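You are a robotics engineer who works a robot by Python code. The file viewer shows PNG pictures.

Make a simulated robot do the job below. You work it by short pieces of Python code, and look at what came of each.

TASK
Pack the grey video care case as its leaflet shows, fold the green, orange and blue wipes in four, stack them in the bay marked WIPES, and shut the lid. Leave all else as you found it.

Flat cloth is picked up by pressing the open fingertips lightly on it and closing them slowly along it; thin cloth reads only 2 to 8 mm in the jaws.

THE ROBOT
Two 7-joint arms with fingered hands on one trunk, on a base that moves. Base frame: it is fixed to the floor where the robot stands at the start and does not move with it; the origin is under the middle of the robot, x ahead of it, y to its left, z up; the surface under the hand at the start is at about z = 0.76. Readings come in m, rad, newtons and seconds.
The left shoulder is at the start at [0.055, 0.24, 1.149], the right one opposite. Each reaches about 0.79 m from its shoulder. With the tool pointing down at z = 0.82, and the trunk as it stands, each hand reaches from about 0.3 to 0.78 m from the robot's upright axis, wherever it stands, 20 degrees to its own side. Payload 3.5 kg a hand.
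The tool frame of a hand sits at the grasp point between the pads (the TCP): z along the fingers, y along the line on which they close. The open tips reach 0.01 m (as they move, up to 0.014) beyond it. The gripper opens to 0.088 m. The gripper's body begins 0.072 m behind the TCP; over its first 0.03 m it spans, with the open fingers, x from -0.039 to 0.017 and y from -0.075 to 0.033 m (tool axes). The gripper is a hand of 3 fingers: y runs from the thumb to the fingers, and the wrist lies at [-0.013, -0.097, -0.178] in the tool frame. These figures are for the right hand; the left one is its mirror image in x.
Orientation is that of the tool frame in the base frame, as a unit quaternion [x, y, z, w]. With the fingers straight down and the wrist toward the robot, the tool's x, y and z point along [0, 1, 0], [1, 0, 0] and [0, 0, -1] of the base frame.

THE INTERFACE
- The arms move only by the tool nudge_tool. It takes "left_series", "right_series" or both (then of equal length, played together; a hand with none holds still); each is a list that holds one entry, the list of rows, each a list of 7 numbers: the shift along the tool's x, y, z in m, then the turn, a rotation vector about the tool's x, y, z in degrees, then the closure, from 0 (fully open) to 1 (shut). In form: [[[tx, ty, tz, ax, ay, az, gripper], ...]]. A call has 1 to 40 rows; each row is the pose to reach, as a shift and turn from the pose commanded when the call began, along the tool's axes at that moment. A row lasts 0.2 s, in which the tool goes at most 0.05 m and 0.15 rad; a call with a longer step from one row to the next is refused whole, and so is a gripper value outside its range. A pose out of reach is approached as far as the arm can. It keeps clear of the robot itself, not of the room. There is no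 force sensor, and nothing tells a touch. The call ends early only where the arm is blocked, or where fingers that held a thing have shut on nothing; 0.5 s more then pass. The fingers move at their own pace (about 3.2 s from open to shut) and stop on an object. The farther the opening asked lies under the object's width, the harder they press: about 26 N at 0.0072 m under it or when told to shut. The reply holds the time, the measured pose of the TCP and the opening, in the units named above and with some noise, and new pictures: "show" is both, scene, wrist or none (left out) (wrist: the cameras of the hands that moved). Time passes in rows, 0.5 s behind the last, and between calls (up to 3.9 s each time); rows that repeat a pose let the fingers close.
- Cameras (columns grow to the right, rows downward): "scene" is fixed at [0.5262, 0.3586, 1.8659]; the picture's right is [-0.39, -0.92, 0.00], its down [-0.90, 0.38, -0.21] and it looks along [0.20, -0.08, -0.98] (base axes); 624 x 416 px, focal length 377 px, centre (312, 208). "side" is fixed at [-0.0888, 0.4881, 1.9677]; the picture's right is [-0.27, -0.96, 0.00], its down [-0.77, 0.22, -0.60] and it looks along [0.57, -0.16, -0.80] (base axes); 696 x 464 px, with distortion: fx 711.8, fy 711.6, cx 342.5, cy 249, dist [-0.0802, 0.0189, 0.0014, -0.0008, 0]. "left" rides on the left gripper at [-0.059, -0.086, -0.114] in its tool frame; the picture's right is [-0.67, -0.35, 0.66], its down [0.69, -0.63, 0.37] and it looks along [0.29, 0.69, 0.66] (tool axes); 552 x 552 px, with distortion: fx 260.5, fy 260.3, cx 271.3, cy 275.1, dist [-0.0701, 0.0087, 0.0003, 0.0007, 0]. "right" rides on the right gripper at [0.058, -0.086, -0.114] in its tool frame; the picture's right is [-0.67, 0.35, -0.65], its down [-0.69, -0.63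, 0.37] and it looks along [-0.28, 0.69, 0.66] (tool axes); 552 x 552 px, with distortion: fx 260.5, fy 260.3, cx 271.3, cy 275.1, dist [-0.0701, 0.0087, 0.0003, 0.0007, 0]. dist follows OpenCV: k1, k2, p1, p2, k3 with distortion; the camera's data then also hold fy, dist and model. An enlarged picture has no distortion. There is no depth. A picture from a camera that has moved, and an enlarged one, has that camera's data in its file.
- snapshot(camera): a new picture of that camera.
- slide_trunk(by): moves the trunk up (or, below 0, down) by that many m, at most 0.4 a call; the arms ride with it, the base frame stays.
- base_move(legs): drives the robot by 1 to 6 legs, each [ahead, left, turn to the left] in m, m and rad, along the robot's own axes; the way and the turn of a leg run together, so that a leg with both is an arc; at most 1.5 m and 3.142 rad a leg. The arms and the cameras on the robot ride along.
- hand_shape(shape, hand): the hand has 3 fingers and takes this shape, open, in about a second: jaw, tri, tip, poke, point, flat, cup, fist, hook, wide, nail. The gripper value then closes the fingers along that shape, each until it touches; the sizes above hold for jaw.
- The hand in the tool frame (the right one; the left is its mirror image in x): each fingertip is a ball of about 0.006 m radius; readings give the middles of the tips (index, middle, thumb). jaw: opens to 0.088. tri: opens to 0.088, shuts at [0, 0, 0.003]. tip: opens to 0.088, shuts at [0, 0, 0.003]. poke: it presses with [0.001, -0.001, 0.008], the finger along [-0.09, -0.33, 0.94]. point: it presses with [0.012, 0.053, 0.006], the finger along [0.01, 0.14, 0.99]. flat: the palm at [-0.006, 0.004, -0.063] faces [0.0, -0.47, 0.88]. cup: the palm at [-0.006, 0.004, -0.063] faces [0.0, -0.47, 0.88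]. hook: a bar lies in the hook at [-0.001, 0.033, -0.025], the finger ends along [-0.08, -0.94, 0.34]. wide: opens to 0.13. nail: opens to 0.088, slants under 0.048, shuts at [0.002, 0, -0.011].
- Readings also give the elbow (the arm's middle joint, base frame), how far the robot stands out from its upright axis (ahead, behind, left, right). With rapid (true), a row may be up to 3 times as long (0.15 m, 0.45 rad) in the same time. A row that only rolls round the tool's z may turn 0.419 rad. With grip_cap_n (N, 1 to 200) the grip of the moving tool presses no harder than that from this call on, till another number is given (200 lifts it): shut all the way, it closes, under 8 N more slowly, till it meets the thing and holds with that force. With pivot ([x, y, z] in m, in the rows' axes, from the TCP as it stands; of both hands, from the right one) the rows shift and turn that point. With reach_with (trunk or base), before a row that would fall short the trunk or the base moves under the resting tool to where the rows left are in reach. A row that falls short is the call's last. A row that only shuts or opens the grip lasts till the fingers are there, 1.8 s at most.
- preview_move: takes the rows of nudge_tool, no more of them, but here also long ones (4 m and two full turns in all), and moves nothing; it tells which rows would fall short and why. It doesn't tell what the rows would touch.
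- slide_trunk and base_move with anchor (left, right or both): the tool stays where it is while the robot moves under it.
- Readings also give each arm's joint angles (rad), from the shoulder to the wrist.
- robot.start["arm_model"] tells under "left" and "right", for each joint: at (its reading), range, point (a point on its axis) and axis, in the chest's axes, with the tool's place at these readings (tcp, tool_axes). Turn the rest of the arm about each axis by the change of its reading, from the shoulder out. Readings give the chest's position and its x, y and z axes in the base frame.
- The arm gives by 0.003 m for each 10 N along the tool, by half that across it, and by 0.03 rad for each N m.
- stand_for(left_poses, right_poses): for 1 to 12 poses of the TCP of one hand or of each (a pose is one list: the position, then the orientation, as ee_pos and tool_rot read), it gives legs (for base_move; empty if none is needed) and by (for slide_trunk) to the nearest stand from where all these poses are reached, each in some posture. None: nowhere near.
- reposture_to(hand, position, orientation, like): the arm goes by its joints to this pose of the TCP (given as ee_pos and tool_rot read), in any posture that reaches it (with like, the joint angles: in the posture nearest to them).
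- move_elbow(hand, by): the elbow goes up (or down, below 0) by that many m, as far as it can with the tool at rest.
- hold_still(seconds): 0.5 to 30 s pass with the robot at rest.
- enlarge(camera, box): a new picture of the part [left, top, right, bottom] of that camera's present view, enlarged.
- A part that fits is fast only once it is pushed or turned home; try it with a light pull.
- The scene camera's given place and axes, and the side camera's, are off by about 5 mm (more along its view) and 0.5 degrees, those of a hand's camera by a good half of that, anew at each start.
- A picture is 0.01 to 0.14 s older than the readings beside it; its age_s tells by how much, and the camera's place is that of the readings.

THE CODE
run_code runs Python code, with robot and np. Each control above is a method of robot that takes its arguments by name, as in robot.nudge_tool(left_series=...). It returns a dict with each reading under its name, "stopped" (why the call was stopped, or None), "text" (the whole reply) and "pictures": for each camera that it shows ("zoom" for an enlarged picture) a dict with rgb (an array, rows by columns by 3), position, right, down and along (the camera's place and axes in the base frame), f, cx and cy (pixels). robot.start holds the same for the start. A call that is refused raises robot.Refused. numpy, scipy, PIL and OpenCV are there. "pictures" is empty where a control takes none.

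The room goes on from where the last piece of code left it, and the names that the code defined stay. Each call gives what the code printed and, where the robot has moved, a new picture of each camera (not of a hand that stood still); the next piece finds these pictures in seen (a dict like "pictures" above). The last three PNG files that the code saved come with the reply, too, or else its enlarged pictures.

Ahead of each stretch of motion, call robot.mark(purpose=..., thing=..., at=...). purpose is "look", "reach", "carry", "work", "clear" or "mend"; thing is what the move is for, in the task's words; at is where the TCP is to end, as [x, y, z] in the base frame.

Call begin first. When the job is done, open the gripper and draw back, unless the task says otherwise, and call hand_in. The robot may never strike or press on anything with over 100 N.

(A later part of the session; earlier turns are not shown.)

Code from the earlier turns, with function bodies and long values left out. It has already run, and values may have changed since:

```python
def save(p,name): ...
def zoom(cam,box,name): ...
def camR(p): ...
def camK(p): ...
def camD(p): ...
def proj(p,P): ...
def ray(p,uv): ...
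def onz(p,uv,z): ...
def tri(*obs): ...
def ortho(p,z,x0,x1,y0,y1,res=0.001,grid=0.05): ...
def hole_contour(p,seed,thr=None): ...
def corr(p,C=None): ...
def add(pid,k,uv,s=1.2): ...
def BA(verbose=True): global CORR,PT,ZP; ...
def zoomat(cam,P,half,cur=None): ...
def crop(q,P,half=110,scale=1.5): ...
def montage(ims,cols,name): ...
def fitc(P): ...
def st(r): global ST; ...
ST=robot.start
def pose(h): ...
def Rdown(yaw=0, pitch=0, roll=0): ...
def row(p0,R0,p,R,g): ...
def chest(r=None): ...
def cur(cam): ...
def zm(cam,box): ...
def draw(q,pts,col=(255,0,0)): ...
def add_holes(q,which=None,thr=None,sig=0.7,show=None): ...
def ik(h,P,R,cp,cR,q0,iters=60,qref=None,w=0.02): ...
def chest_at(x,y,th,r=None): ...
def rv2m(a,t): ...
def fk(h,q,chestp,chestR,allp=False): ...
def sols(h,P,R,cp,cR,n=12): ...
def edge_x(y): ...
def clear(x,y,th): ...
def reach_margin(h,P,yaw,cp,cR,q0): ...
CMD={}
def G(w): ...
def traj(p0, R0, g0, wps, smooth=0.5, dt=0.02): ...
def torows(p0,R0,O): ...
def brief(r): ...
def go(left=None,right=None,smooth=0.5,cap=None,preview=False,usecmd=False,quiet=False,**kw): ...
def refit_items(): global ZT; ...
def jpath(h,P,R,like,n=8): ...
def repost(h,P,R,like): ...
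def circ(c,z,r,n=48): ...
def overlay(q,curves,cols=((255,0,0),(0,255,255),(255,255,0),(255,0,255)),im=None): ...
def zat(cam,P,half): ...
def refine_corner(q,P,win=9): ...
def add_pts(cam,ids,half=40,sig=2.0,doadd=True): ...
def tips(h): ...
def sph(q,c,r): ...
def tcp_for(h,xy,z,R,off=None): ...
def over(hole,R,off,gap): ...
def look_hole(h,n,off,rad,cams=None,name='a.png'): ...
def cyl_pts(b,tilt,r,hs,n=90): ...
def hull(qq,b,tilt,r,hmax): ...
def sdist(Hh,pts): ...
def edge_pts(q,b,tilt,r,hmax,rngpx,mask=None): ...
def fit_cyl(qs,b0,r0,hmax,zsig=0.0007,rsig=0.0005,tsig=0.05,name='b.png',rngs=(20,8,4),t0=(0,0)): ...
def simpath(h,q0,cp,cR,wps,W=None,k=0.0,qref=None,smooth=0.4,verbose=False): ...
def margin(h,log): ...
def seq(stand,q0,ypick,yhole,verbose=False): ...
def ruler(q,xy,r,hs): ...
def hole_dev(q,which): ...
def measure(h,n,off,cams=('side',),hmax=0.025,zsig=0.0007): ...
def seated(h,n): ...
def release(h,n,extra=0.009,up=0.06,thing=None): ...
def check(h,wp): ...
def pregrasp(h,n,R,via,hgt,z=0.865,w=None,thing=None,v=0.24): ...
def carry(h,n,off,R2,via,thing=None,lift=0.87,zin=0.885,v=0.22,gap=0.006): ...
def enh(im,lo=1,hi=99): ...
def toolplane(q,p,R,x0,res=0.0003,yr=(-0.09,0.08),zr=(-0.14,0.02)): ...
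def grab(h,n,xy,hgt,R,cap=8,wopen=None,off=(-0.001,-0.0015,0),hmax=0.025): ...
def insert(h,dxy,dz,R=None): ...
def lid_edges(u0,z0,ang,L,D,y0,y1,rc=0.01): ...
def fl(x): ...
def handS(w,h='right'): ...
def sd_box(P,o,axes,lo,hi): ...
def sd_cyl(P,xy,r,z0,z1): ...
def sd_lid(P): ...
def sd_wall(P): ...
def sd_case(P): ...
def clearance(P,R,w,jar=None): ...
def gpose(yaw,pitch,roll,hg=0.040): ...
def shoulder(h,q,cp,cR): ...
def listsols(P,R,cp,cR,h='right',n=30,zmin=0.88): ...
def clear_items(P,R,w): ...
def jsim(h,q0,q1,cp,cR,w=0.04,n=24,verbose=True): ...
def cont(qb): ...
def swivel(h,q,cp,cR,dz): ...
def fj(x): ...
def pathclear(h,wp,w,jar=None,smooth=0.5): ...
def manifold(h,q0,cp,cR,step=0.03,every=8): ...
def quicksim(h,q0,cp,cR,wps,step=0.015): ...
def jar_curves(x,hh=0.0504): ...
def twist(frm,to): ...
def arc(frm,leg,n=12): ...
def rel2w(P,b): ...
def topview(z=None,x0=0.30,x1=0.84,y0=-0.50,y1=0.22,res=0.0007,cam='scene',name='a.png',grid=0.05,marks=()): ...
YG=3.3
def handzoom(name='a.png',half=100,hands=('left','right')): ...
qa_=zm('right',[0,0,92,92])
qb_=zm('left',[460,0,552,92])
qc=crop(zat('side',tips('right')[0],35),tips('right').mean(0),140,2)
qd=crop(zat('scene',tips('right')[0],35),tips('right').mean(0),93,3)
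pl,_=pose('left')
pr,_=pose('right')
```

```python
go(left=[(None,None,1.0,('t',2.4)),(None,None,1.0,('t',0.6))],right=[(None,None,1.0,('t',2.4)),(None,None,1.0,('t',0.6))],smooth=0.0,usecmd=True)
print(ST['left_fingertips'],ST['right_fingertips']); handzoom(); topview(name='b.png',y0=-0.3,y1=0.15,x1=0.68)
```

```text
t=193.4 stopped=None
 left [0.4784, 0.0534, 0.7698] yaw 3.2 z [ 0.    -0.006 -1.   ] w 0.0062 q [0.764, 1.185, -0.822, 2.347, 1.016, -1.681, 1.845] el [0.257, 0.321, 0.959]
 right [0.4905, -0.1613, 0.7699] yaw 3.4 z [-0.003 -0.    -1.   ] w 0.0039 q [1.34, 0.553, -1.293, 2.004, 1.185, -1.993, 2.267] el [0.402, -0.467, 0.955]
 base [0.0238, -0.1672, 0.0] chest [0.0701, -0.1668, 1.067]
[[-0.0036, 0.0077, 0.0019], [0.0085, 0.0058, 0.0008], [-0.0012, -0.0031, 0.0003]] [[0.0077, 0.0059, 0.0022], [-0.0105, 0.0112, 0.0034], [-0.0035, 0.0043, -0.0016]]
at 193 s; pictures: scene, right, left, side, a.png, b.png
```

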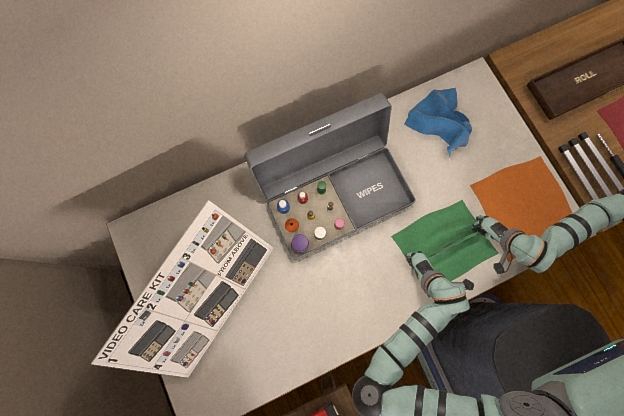

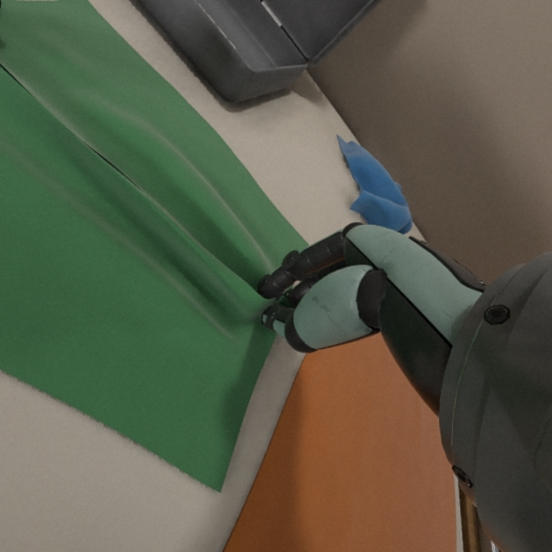

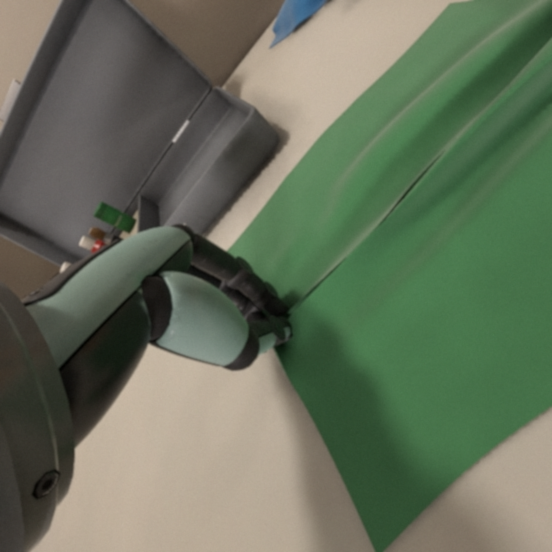

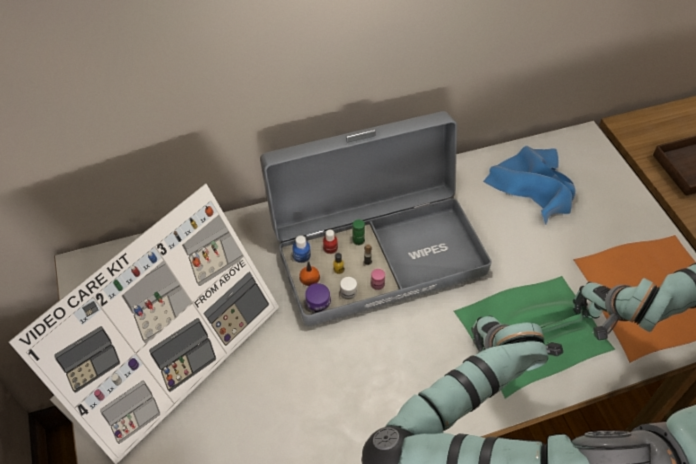

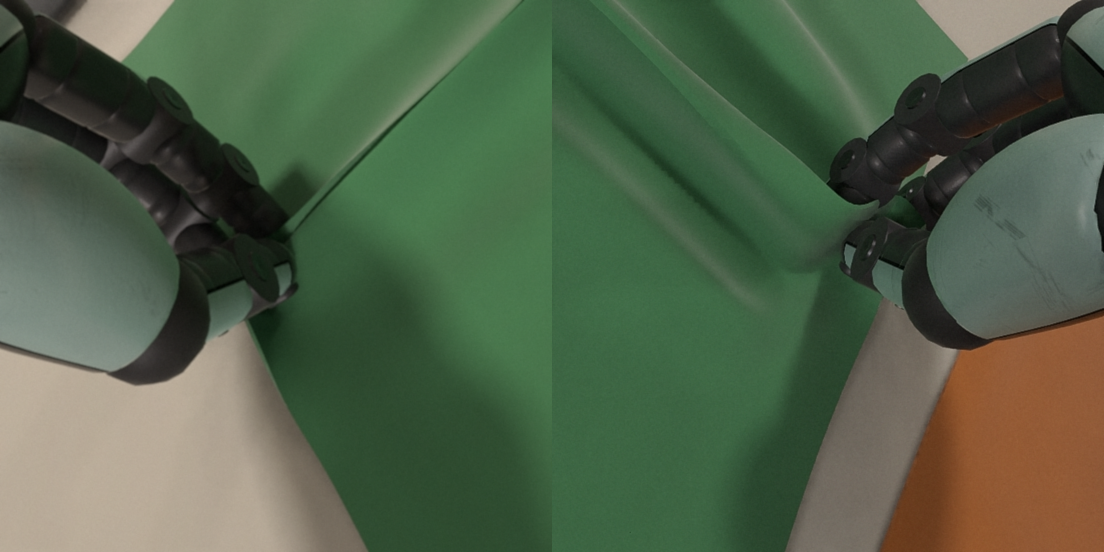

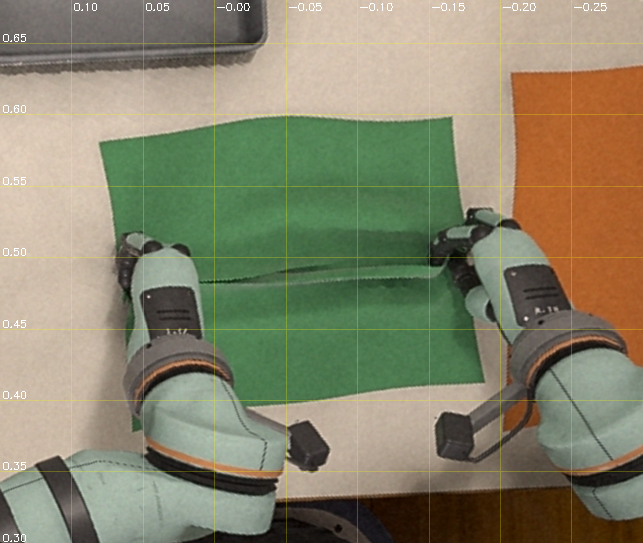

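```python
pl,_=pose('left'); pr,_=pose('right'); fx=np.array([np.cos(np.radians(YG)),np.sin(np.radians(YG)),0])
go(left=[(pl+[0,0,0.02],None,None,0.04),(pl+[0,0,0.125]-0.012*fx,None,None,0.08)],right=[(pr+[0,0,0.02],None,None,0.04),(pr+[0,0,0.125]-0.012*fx,None,None,0.08)],smooth=0.4)
print(ST['left_fingertips'],ST['right_fingertips']); save(zat('side',[0.48,-0.05,0.83],110),'a.png')
```

```text
t=196.2 stopped=None
 left [0.467, 0.0529, 0.8929] yaw 3.2 z [ 0.    -0.003 -1.   ] w 0.0043 q [1.051, 1.365, -0.682, 2.498, 1.55, -1.887, 1.984] el [0.276, 0.331, 1.043]
 right [0.4787, -0.1621, 0.8941] yaw 3.4 z [-0.006 -0.003 -1.   ] w 0.0035 q [1.628, 0.635, -1.175, 2.142, 1.667, -2.206, 2.459] el [0.426, -0.464, 1.05]
 base [0.0238, -0.1672, 0.0] chest [0.0713, -0.1665, 1.0668]
[[-0.0051, 0.0072, 0.0029], [0.0081, 0.0044, 0.0011], [-0.0012, -0.0031, 0.0003]] [[0.0052, 0.0068, 0.0014], [-0.01, 0.0118, 0.0038], [-0.0051, 0.0046, -0.0017]]
at 197 s; pictures: scene, right, left, side, a.png
```

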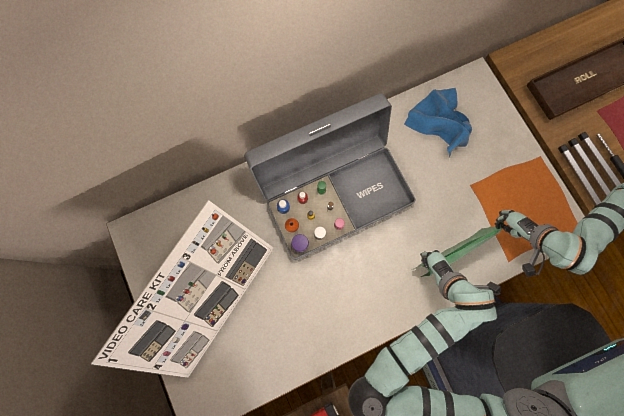

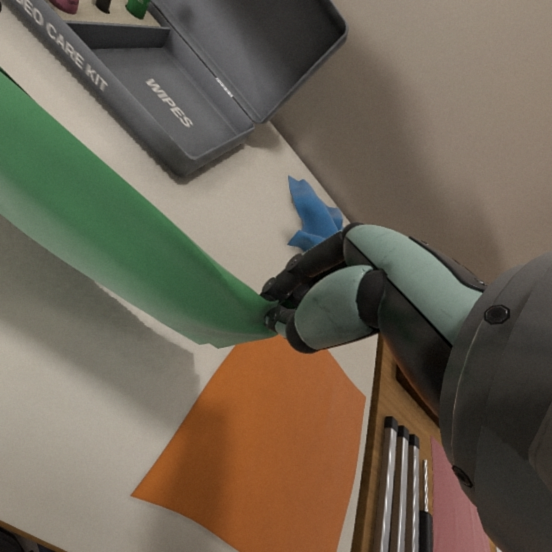

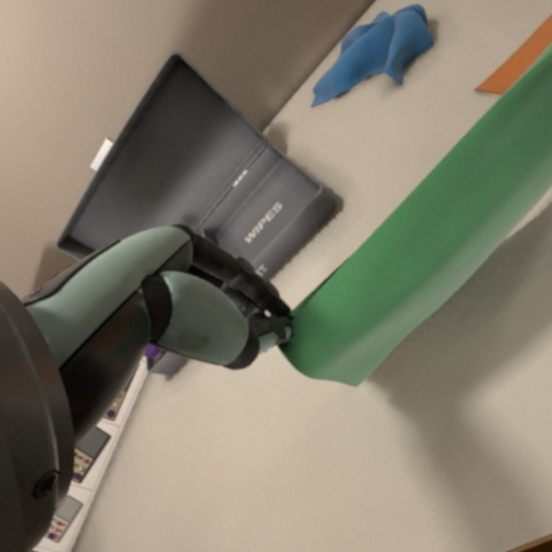

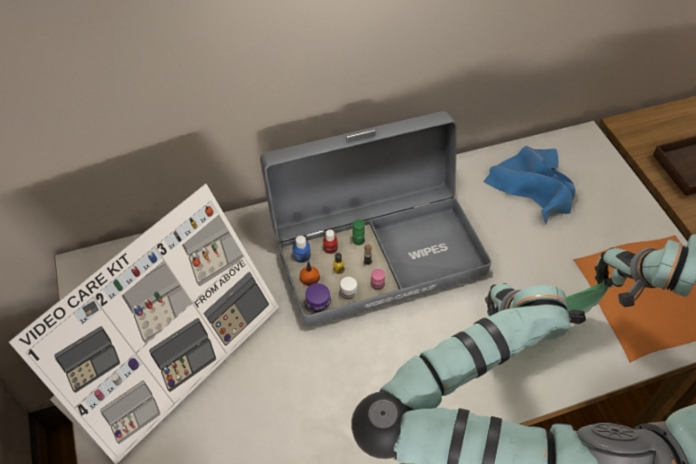

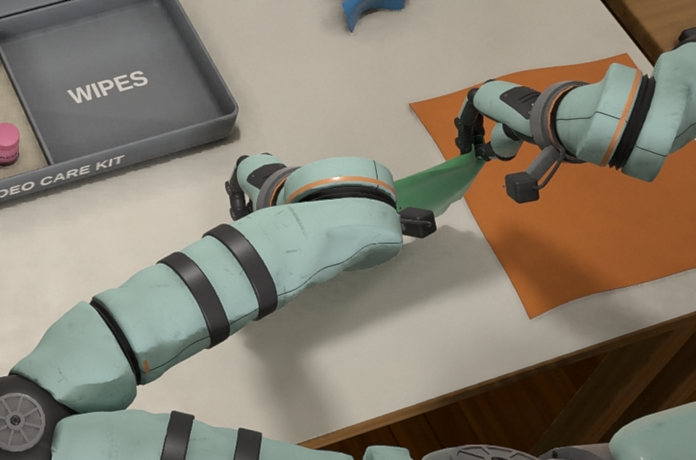

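```python
q1=zat('scene',[0.47,-0.05,0.83],65); q2=zm('right',[100,230,330,460]); q3=zm('left',[250,230,480,460])
montage([q1['rgb'],q2['rgb'],q3['rgb']],3,'a.png')
```

```text
at 197 s; pictures: a.png
```

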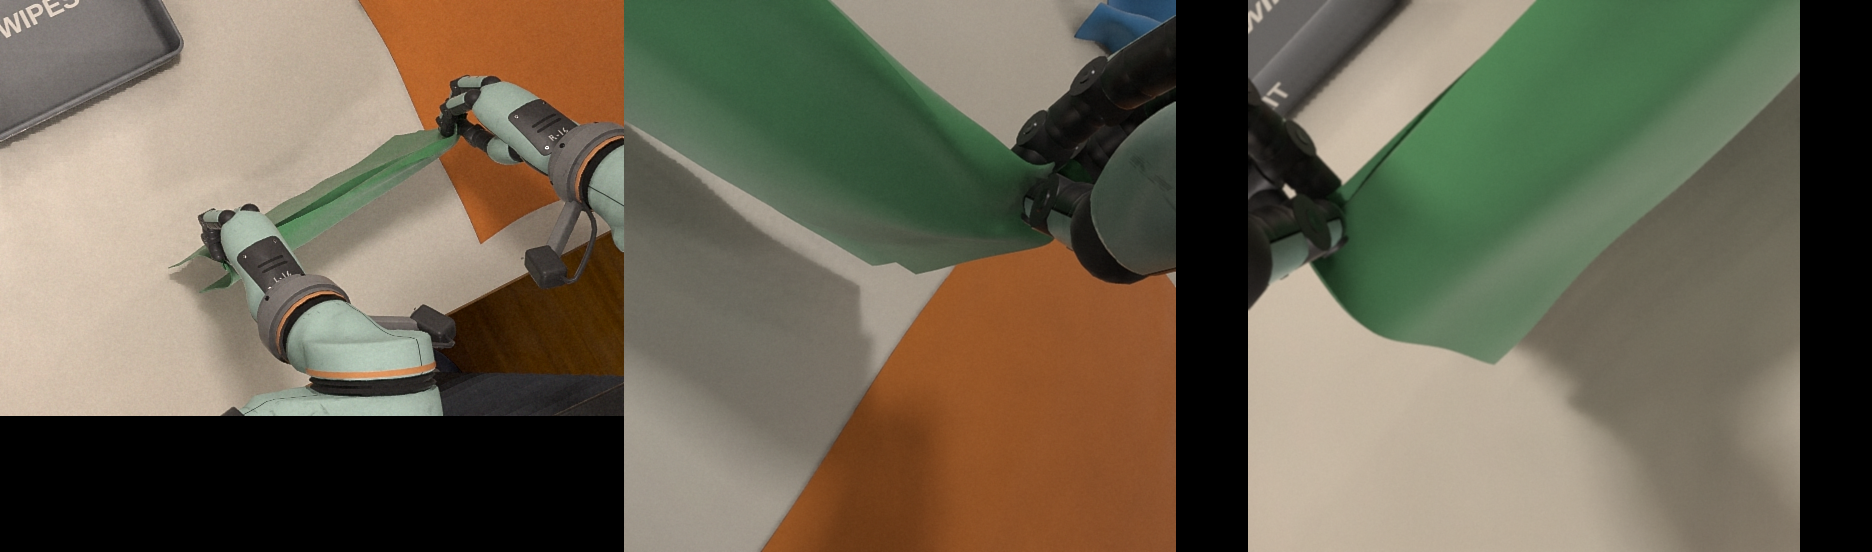

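```python
brief(ST)
import inspect
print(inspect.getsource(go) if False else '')
a=cur('scene'); b=cur('side')
print(a.keys())
save(a,'a.png'); save(b,'b.png')
```

```text
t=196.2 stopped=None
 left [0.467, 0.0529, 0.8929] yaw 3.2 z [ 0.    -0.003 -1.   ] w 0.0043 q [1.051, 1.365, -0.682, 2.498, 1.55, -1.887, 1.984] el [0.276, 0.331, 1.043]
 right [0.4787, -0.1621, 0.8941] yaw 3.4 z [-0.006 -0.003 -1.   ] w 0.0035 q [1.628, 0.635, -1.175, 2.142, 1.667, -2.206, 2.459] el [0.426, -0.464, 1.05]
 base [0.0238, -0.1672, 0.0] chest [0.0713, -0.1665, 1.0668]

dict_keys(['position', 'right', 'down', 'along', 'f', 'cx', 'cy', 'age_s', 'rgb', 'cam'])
at 197 s; pictures: a.png, b.png
```

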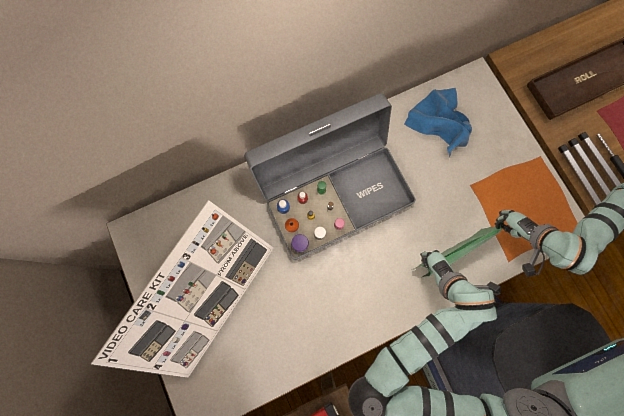

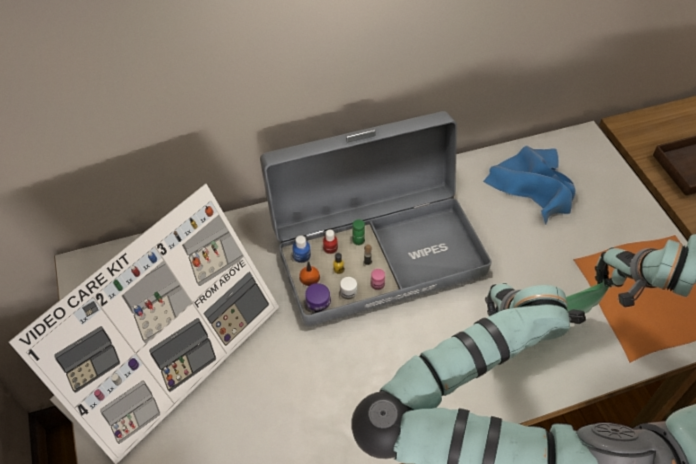

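```python
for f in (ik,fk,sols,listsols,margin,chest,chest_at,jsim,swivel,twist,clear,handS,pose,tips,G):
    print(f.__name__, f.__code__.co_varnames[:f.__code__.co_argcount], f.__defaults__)
am=robot.start['arm_model']
for h in ('left','right'):
    j=am[h]['joints'] if 'joints' in am[h] else am[h]
    print(h, j if not isinstance(j,list) else [x['range'] for x in j])
print(ST.keys())
print([k for k in ST if 'left' in k])
import dis
dis.dis(simpath)
```

```text
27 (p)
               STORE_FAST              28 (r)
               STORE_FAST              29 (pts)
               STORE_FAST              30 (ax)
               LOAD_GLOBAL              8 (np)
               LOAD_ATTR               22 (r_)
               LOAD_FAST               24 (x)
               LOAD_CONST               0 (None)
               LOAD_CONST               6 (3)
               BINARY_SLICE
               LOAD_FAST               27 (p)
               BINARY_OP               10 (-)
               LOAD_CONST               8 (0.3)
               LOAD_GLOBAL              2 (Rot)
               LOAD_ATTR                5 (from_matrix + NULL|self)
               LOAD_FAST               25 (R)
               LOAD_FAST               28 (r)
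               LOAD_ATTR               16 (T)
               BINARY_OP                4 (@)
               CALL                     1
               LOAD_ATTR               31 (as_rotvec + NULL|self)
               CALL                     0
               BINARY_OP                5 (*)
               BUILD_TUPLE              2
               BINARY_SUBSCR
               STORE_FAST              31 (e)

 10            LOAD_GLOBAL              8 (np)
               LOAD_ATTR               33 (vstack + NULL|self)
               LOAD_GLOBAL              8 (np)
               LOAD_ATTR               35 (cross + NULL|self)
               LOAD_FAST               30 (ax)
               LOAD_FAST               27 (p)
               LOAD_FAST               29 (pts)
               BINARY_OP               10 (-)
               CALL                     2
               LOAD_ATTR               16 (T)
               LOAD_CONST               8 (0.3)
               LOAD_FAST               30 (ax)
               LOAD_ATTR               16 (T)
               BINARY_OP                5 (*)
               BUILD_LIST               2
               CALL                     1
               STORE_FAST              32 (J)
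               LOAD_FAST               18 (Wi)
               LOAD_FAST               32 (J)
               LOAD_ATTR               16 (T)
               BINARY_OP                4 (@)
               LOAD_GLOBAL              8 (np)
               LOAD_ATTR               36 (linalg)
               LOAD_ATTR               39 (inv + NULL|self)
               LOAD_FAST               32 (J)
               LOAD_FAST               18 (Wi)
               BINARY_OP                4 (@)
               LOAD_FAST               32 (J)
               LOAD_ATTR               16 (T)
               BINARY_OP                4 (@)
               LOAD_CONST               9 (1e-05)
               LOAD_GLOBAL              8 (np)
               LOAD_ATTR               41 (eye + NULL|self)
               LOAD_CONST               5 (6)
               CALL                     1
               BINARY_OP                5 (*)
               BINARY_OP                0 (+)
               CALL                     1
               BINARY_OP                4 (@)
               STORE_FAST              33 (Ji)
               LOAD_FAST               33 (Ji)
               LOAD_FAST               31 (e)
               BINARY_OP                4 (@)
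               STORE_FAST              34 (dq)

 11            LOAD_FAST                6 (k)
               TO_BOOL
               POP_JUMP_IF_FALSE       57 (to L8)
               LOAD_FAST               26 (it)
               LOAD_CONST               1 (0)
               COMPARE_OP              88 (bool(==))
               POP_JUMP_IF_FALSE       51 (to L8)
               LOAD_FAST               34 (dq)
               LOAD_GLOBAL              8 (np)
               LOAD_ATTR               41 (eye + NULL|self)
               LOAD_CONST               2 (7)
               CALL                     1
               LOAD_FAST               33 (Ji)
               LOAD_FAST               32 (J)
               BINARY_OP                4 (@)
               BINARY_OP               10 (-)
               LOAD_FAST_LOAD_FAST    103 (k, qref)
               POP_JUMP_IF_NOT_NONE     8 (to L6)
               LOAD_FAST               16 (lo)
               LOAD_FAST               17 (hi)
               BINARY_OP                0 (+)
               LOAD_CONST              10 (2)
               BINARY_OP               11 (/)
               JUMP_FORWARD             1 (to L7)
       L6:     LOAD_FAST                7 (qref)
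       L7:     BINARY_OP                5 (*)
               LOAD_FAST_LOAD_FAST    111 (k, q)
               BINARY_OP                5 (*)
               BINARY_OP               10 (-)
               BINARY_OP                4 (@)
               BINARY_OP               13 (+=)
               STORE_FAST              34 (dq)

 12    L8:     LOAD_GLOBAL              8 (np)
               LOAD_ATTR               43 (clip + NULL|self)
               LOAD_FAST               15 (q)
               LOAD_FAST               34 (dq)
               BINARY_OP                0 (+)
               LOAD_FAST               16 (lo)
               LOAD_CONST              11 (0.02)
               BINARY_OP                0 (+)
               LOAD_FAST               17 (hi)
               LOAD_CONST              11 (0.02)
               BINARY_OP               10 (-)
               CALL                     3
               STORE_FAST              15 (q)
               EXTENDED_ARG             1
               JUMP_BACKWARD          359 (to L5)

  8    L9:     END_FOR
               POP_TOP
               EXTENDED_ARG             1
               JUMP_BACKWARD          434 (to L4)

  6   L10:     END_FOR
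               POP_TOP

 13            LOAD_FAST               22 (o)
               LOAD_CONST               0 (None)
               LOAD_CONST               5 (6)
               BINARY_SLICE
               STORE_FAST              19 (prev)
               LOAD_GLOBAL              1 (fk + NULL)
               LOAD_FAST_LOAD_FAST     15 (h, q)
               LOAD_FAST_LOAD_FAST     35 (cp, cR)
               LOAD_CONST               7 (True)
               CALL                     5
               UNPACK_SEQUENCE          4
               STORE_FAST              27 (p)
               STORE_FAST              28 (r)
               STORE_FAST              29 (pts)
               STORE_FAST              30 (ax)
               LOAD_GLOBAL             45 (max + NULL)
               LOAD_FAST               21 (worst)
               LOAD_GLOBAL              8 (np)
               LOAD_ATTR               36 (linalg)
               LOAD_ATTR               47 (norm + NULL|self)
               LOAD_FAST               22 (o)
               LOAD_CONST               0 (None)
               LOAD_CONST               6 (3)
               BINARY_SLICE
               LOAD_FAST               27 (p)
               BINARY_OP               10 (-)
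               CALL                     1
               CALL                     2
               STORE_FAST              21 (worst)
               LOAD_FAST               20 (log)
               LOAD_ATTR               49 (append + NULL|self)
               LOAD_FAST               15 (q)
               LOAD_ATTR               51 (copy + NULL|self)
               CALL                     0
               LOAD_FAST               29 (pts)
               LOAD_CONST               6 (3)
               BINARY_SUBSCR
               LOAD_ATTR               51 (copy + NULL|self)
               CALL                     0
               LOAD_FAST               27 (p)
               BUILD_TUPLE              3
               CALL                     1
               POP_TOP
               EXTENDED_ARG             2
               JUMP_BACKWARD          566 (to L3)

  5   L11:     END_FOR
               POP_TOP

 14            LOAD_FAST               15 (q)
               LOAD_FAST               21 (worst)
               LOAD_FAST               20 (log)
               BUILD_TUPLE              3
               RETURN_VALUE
at 197 s; pictures: none, as the robot has not moved
```

```python
cp,cR=chest()
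qL=np.array(ST['left_joint angles']); qR=np.array(ST['right_joint angles'])
def uv(a): a=np.radians(a); return np.array([np.cos(a),np.sin(a),0])
def pair(c,yaw,half,z): 
    c=np.array([c[0],c[1],z]); return c+half*uv(yaw+90), c-half*uv(yaw+90)
HALF=0.1077
def turnpath(c0,y0,c1,y1,z0,z1,half,n=6):
    L=[];R=[]
    for s in np.linspace(0,1,n+1)[1:]:
        c=np.array(c0)*(1-s)+np.array(c1)*s; y=y0*(1-s)+y1*s; a,b=pair(c,y,half,z0*(1-s)+z1*s)
        L.append((a,Rdown(y),None,('t',0.5))); R.append((b,Rdown(y),None,('t',0.5)))
    return L,R
c0=(0.4725,-0.0547)
for y1 in (30,45,60,90,-30,-45,-60,-90):
    for c1 in ((0.50,-0.06),(0.52,-0.15),(0.52,0.03)):
        L,R=turnpath(c0,3.3,c1,y1,0.895,0.88,HALF)
        d=np.array(c1)+0.105*uv(y1)[:2]
        L2,R2=turnpath(c1,y1,d,y1,0.88,0.778,HALF,3)
        out=[]
        for h,q0,w in (('left',qL,L+L2),('right',qR,R+R2)):
            q,worst,log=simpath(h,q0,cp,cR,w)
            out.append((round(worst,4),np.round(q,2).tolist(),margin(h,log), round(min(l[1][2] for l in log),2)))
        print(y1,c1,out[0],out[1])
```

```text
30 (0.5, -0.06) (np.float64(0.0085), [0.99, 1.12, -0.94, 2.11, 1.22, -1.96, 2.31], (0.02, 4), np.float64(0.97)) (np.float64(0.0), [1.38, 0.33, -1.01, 1.23, 1.09, -1.28, 0.99], (0.37, 4), np.float64(0.95))
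30 (0.52, -0.15) (np.float64(0.0024), [1.58, 0.94, -1.58, 1.97, 1.36, -1.8, 2.62], (0.02, 4), np.float64(1.04)) (np.float64(0.0), [1.27, 0.52, -0.91, 1.34, 1.16, -1.27, 0.83], (0.37, 4), np.float64(0.94))
30 (0.52, 0.03) (np.float64(0.0013), [0.84, 1.29, -0.79, 2.0, 1.14, -1.63, 1.97], (0.02, 4), np.float64(1.0)) (np.float64(0.0), [1.59, -0.02, -1.04, 0.63, 1.12, -1.07, 0.81], (0.38, 2), np.float64(0.98))
45 (0.5, -0.06) (np.float64(0.0161), [2.06, 1.05, -2.28, 2.2, 1.34, -1.47, 2.98], (0.02, 4), np.float64(1.04)) (np.float64(0.0), [1.42, 0.2, -0.94, 1.0, 1.22, -1.16, 0.53], (0.38, 4), np.float64(0.96))
45 (0.52, -0.15) (np.float64(0.0145), [2.36, 0.47, -2.54, 2.03, 1.55, -1.02, 2.98], (0.02, 4), np.float64(1.04)) (np.float64(0.0), [1.32, 0.4, -0.85, 1.15, 1.3, -1.2, 0.41], (0.37, 4), np.float64(0.94))
45 (0.52, 0.03) (np.float64(0.0109), [0.86, 1.33, -0.86, 2.12, 1.26, -1.9, 2.41], (0.02, 4), np.float64(1.01)) (np.float64(1.1418), [-1.13, -0.38, -2.55, 0.05, -2.84, 2.84, -2.98], (0.02, 4), np.float64(0.99))
60 (0.5, -0.06) (np.float64(0.082), [2.23, 0.84, -2.47, 2.25, 1.53, -1.37, 2.98], (0.02, 4), np.float64(1.04)) (np.float64(0.0), [1.5, 0.05, -0.86, 0.71, 1.4, -1.11, 0.05], (0.38, 4), np.float64(0.96))
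60 (0.52, -0.15) (np.float64(0.0745), [2.56, 0.13, -2.55, 2.08, 1.85, -0.69, 2.98], (0.02, 4), np.float64(1.04)) (np.float64(0.0), [1.37, 0.28, -0.81, 0.95, 1.47, -1.2, 0.02], (0.37, 4), np.float64(0.95))
60 (0.52, 0.03) (np.float64(0.0183), [2.04, 1.27, -2.35, 2.2, 1.36, -1.49, 2.98], (0.02, 4), np.float64(1.04)) (np.float64(1.2817), [-1.13, -0.38, -2.55, 0.05, -2.84, 2.84, -2.98], (0.02, 4), np.float64(0.99))
90 (0.5, -0.06) (np.float64(0.1094), [2.67, -0.03, -2.55, 2.29, 2.42, -0.44, 2.98], (0.02, 4), np.float64(1.04)) (np.float64(1.0867), [-1.13, -0.38, -2.55, 0.05, -2.84, 2.84, -2.98], (0.02, 4), np.float64(0.98))
90 (0.52, -0.15) (np.float64(0.037), [2.65, -0.07, -2.55, 2.0, 2.74, -0.78, 2.98], (0.02, 4), np.float64(1.04)) (np.float64(0.0), [1.54, 0.02, -0.73, 0.48, 1.8, -1.36, -0.65], (0.38, 4), np.float64(0.98))
90 (0.52, 0.03) (np.float64(0.2394), [2.7, -0.02, -2.55, 2.49, 1.95, -0.06, 2.98], (0.02, 4), np.float64(1.04)) (np.float64(0.7398), [-1.13, 2.55, 0.81, 1.86, -1.46, -1.57, -2.25], (0.02, 4), np.float64(0.99))
-30 (0.5, -0.06) (np.float64(0.0), [1.04, 0.79, -0.71, 1.57, 1.27, -1.29, 0.65], (0.02, 4), np.float64(0.93)) (np.float64(0.002), [2.13, 0.43, -2.1, 1.79, 1.62, -1.4, 2.86], (0.02, 7), np.float64(1.05))
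-30 (0.52, -0.15) (np.float64(0.0), [1.19, 0.57, -0.81, 1.39, 1.17, -1.3, 0.75], (0.02, 4), np.float64(0.93)) (np.float64(0.0021), [1.82, 0.81, -1.83, 1.92, 1.43, -1.65, 2.72], (0.02, 7), np.float64(1.05))
-30 (0.52, 0.03) (np.float64(0.0), [0.99, 0.9, -0.62, 1.45, 1.43, -1.2, 0.36], (0.02, 4), np.float64(0.94)) (np.float64(0.0011), [1.91, 0.25, -1.78, 1.43, 1.68, -1.73, 2.76], (0.02, 7), np.float64(1.05))
-45 (0.5, -0.06) (np.float64(0.0), [1.1, 0.69, -0.7, 1.44, 1.41, -1.27, 0.31], (0.02, 4), np.float64(0.93)) (np.float64(0.0025), [2.46, 0.11, -2.42, 1.82, 1.96, -1.0, 2.98], (0.02, 7), np.float64(1.05))
-45 (0.52, -0.15) (np.float64(0.0), [1.25, 0.46, -0.78, 1.22, 1.31, -1.25, 0.36], (0.03, 4), np.float64(0.93)) (np.float64(0.0114), [2.42, 0.31, -2.55, 1.97, 1.66, -0.92, 2.98], (0.02, 7), np.float64(1.05))
-45 (0.52, 0.03) (np.float64(0.0), [1.06, 0.8, -0.61, 1.33, 1.59, -1.26, 0.04], (0.03, 4), np.float64(0.94)) (np.float64(0.0018), [2.26, 0.06, -2.16, 1.46, 2.1, -1.41, 2.93], (0.02, 7), np.float64(1.05))
-60 (0.5, -0.06) (np.float64(0.0), [1.16, 0.59, -0.7, 1.32, 1.57, -1.32, 0.01], (0.03, 4), np.float64(0.93)) (np.float64(0.003), [2.59, -0.07, -2.47, 1.81, 2.36, -0.92, 2.98], (0.02, 7), np.float64(1.05))
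-60 (0.52, -0.15) (np.float64(0.0), [1.31, 0.35, -0.75, 1.04, 1.48, -1.26, 0.01], (0.03, 4), np.float64(0.94)) (np.float64(0.0453), [2.56, 0.07, -2.55, 1.99, 2.03, -0.75, 2.98], (0.02, 7), np.float64(1.05))
-60 (0.52, 0.03) (np.float64(0.0), [1.12, 0.71, -0.61, 1.23, 1.73, -1.35, -0.21], (0.03, 4), np.float64(0.94)) (np.float64(0.0023), [2.47, -0.15, -2.34, 1.42, 2.54, -1.27, 2.96], (0.02, 7), np.float64(1.05))
-90 (0.5, -0.06) (np.float64(0.0), [1.25, 0.42, -0.72, 1.16, 1.85, -1.52, -0.41], (0.03, 4), np.float64(0.93)) (np.float64(0.8503), [-1.13, -0.38, -2.55, 0.05, -2.84, 2.84, -2.98], (0.02, 4), np.float64(1.0))
-90 (0.52, -0.15) (np.float64(0.0), [1.44, 0.14, -0.73, 0.72, 1.79, -1.43, -0.55], (0.03, 4), np.float64(0.96)) (np.float64(0.0393), [2.66, -0.12, -2.55, 1.9, 2.84, -0.88, 2.98], (0.02, 7), np.float64(1.05))
-90 (0.52, 0.03) (np.float64(0.0), [1.2, 0.57, -0.64, 1.13, 1.98, -1.62, -0.55], (0.03, 4), np.float64(0.94)) (np.float64(0.6622), [-1.13, 2.55, 1.46, 1.95, -1.98, 2.03, -0.08], (0.02, 7), np.float64(1.05))
at 197 s; pictures: none, as the robot has not moved
```

```python
pL,_=CMD['left']; pR,_=CMD['right']
def laywps(p0):
    o=[]
    for s,z,pit,t in ((-0.03,0.879,-14,1.0),(0.03,0.858,-17,1.2),(0.07,0.823,-20,1.0),(0.110,0.783,-20,1.2)):
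        p=p0+s*fx; p[2]=z; o.append((p,Rdown(YG,pit),None,('t',t)))
    return o
WL,WR=laywps(pL),laywps(pR)
check('left',WL); check('right',WR)
S=handS(0.04,'left'); print(np.array(S).shape)
P=WL[-1][0]; R=WL[-1][1]
W=R.apply(S[:,:3])+P
dx=np.maximum(0.637-W[:,0],0); dz=np.maximum(W[:,2]-0.802,0)
print('case clr',np.min(np.hypot(dx,dz)-S[:,3]),'table',np.min(W[:,2]-S[:,3])-0.760)
r=go(left=WL,right=WR,preview=True,usecmd=True); print(str(r)[:400])
```

```text
sim [ 1.07  0.98 -0.78  1.72  1.57 -1.78  1.46] err 0.0 (0.02, 4) elbow zmin 0.966
sim [ 1.41  0.4  -1.02  1.34  1.49 -1.85  1.66] err 0.0 (0.38, 4) elbow zmin 0.966
(75, 4)
case clr 0.005884616349881031 table 0.0047883984111749545
25 rows: every row is in reach
left fingertips at the last pose, as now bent (base frame): [[0.582, 0.055, 0.776], [0.58, 0.068, 0.78], [0.574, 0.058, 0.782]]
right fingertips at the last pose, as now bent (base frame): [[0.594, -0.151, 0.778], [0.599, -0.166, 0.774], [0.594, -0.161, 0.782]]
{'stopped': None, 'text': 'every row is in reach\nleft fingertips at the last pose, as now bent (base frame): [[0.582, 0.055, 0.776], [0.58, 0.068, 0.78], [0.574, 0.058, 0.782]]\nright fingertips at the last pose, as now bent (base frame): [[0.594, -0.151, 0.778], [0.599, -0.166, 0.774], [0.594, -0.161, 0.782]]', 'every row is in reach': '', 'left fingertips at the last pose, as now bent (base fra
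at 197 s; pictures: scene, side
```

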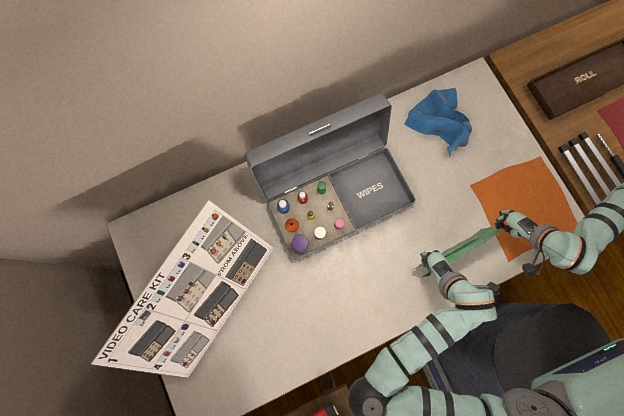

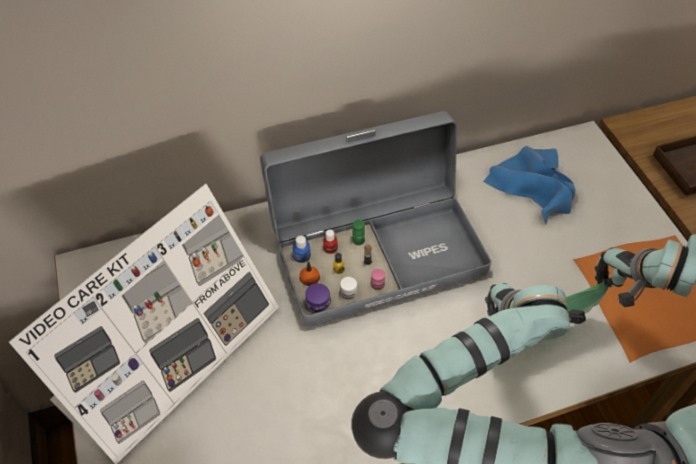

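```python
def laywps(p0):
    o=[]
    for s,z,pit,t in ((-0.03,0.879,-14,1.0),(0.028,0.858,-16,1.2),(0.066,0.823,-18,1.0),(0.105,0.783,-18,1.2)):
        p=p0+s*fx; p[2]=z; o.append((p,Rdown(YG,pit),None,('t',t)))
    return o
WL,WR=laywps(pL),laywps(pR)
robot.mark(purpose='work',thing='green wipe',at=[float(v) for v in WL[-1][0]])
r=go(left=WL,right=WR,usecmd=True)
topview(0.765,0.38,0.68,-0.24,0.12,0.0005,'scene','a.png')
```

```text
t=202.7 stopped=None
 left [0.5719, 0.0593, 0.7814] yaw 3.5 z [-0.31  -0.012 -0.951] w 0.0043 q [1.052, 1.004, -0.787, 1.789, 1.524, -1.772, 1.496] el [0.328, 0.272, 0.967]
 right [0.5834, -0.1563, 0.7821] yaw 3.3 z [-0.307 -0.017 -0.952] w 0.0027 q [1.391, 0.426, -1.028, 1.431, 1.459, -1.859, 1.712] el [0.412, -0.427, 0.964]
 base [0.0238, -0.1672, 0.0] chest [0.0719, -0.1667, 1.0673]
at 203 s; pictures: scene, right, left, side, a.png
```

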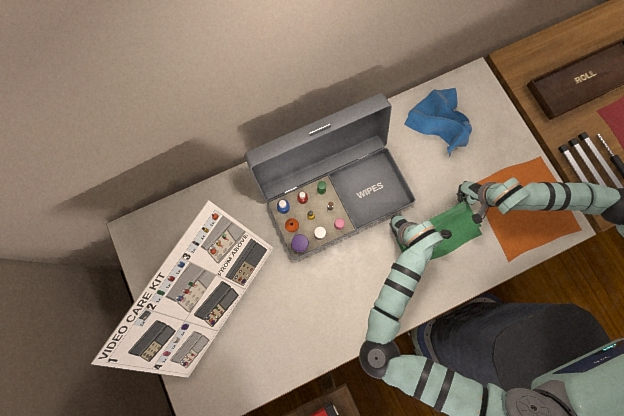

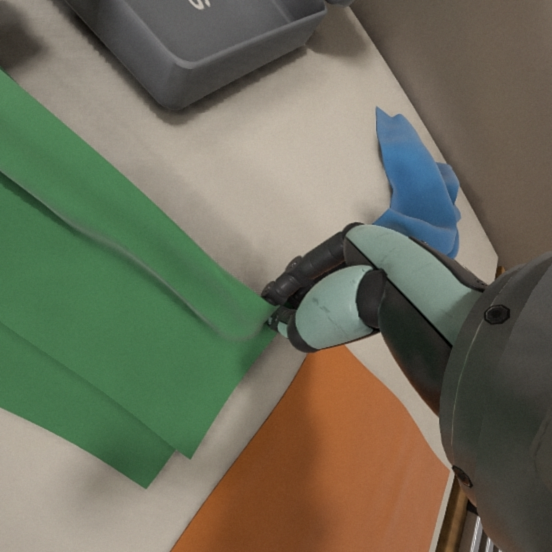

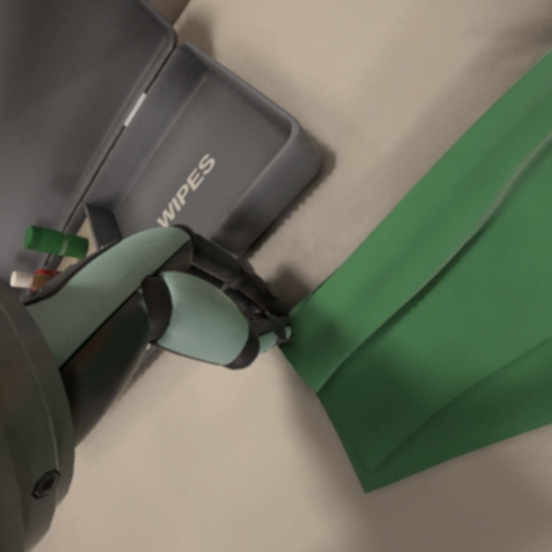

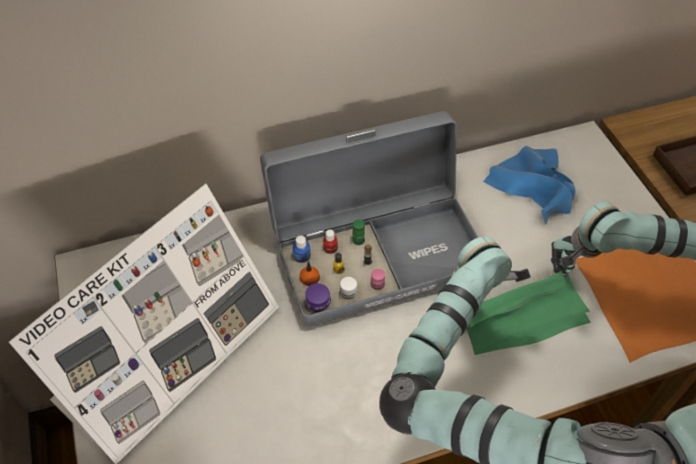

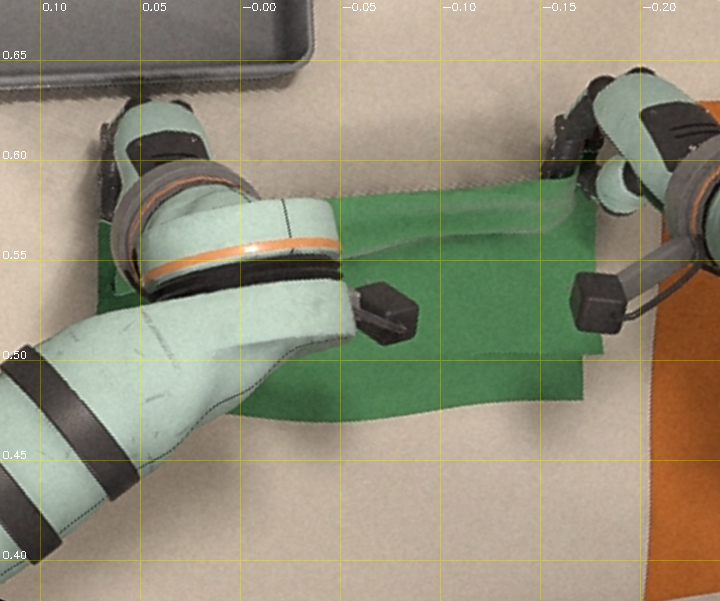

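```python
a=zm('right',[0,100,330,500]); b=zm('left',[250,150,552,510]); c=zm('side',[440,240,620,370])
save(a,'a.png'); save(b,'b.png'); save(c,'c.png')
```

```text
at 203 s; pictures: a.png, b.png, c.png
```

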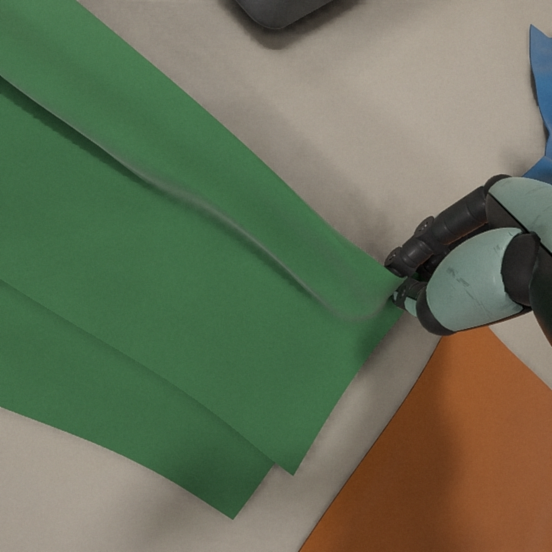

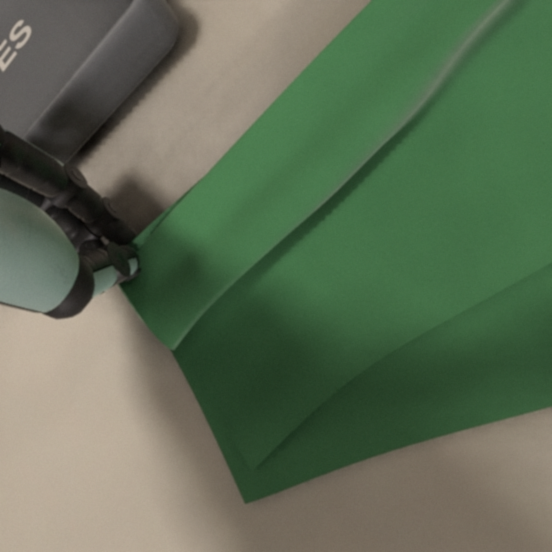

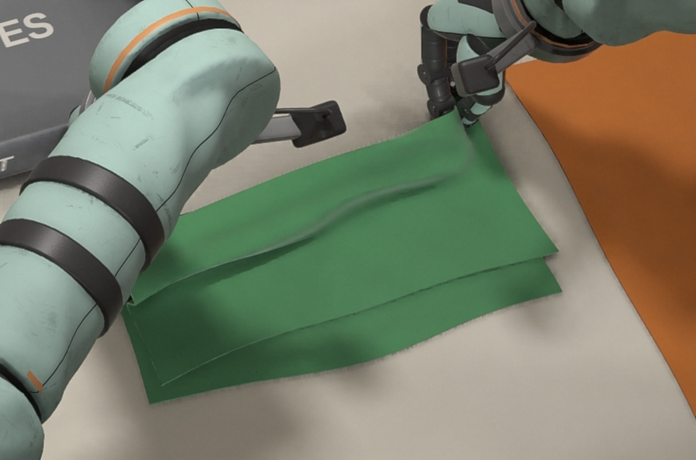

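```python
def rw(lst):
    L=[];R=[]
    for s,z,pit,t in lst:
        for p0,o in ((pL,L),(pR,R)):
            p=p0+s*fx; p[2]=z; o.append((p,Rdown(YG,pit),None,('t',t)))
    return L,R
WL,WR=rw([(0.108,0.84,-5,1.0),(0.112,0.888,10,1.2)])
check('left',WL); check('right',WR)
robot.mark(purpose='mend',thing='green wipe',at=[float(v) for v in WL[-1][0]])
r=go(left=WL,right=WR,usecmd=True)
c=zm('side',[440,220,620,350]); save(c,'c.png')
```

```text
sim [ 1.01  1.16 -0.66  2.17  1.19 -1.72  1.68] err 0.0 (0.35, 4) elbow zmin 0.969
sim [ 1.46  0.55 -1.04  1.83  1.18 -1.98  2.  ] err 0.0 (0.69, 4) elbow zmin 0.966
t=206.0 stopped=None
 left [0.5789, 0.059, 0.886] yaw 3.5 z [ 0.166  0.016 -0.986] w 0.0043 q [1.012, 1.154, -0.651, 2.173, 1.204, -1.754, 1.693] el [0.304, 0.303, 0.992]
 right [0.5907, -0.1559, 0.8864] yaw 3.3 z [ 0.172  0.011 -0.985] w 0.0027 q [1.461, 0.552, -1.038, 1.841, 1.192, -1.995, 2.004] el [0.418, -0.456, 0.995]
 base [0.0238, -0.1672, 0.0] chest [0.0719, -0.1667, 1.0664]
at 207 s; pictures: scene, right, left, side, c.png
```

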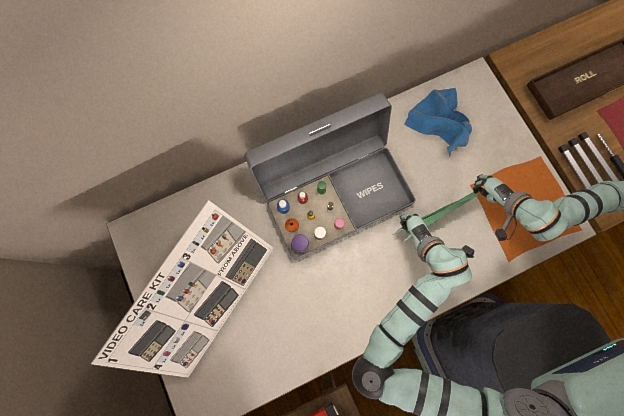

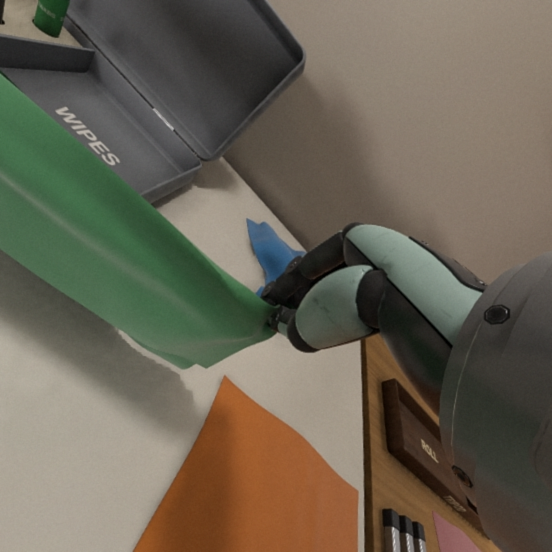

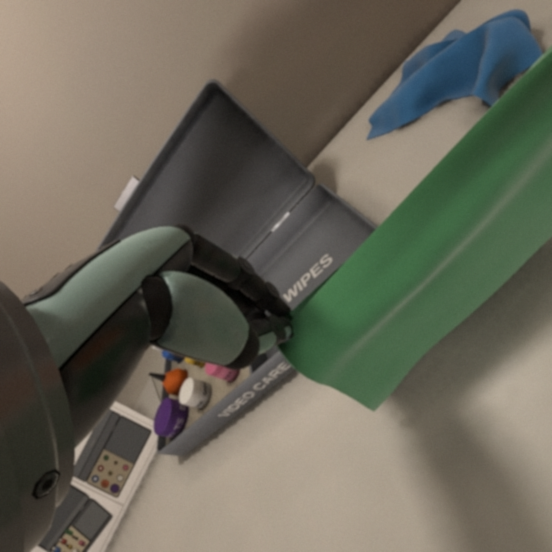

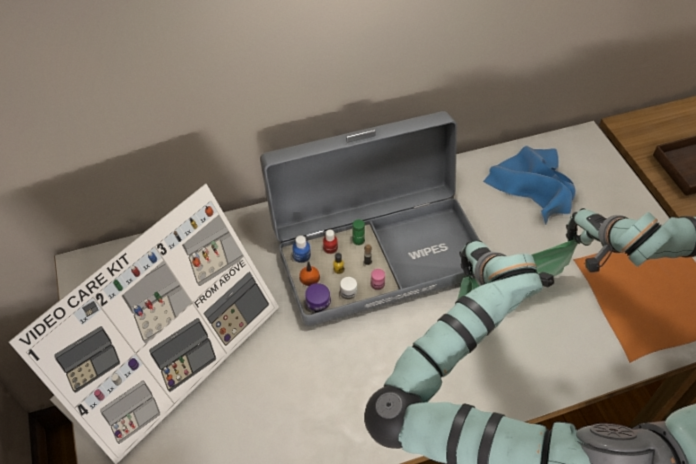

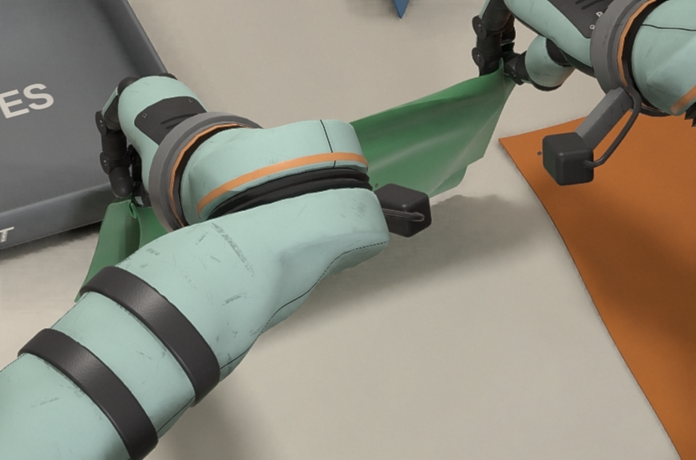

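```python
a=zm('right',[0,70,320,420]); b=zm('left',[260,40,552,440]); c=zm('scene',[390,170,500,250])
save(a,'a.png'); save(b,'b.png'); save(c,'c.png')
qa,qb=a,b
print(a['rgb'].shape,b['rgb'].shape, a['position'], b['position'])
```

```text
(552, 552, 3) (552, 552, 3) [ 0.4836 -0.1037  0.9841] [ 0.4793 -0.0071  0.9837]
at 207 s; pictures: a.png, b.png, c.png
```

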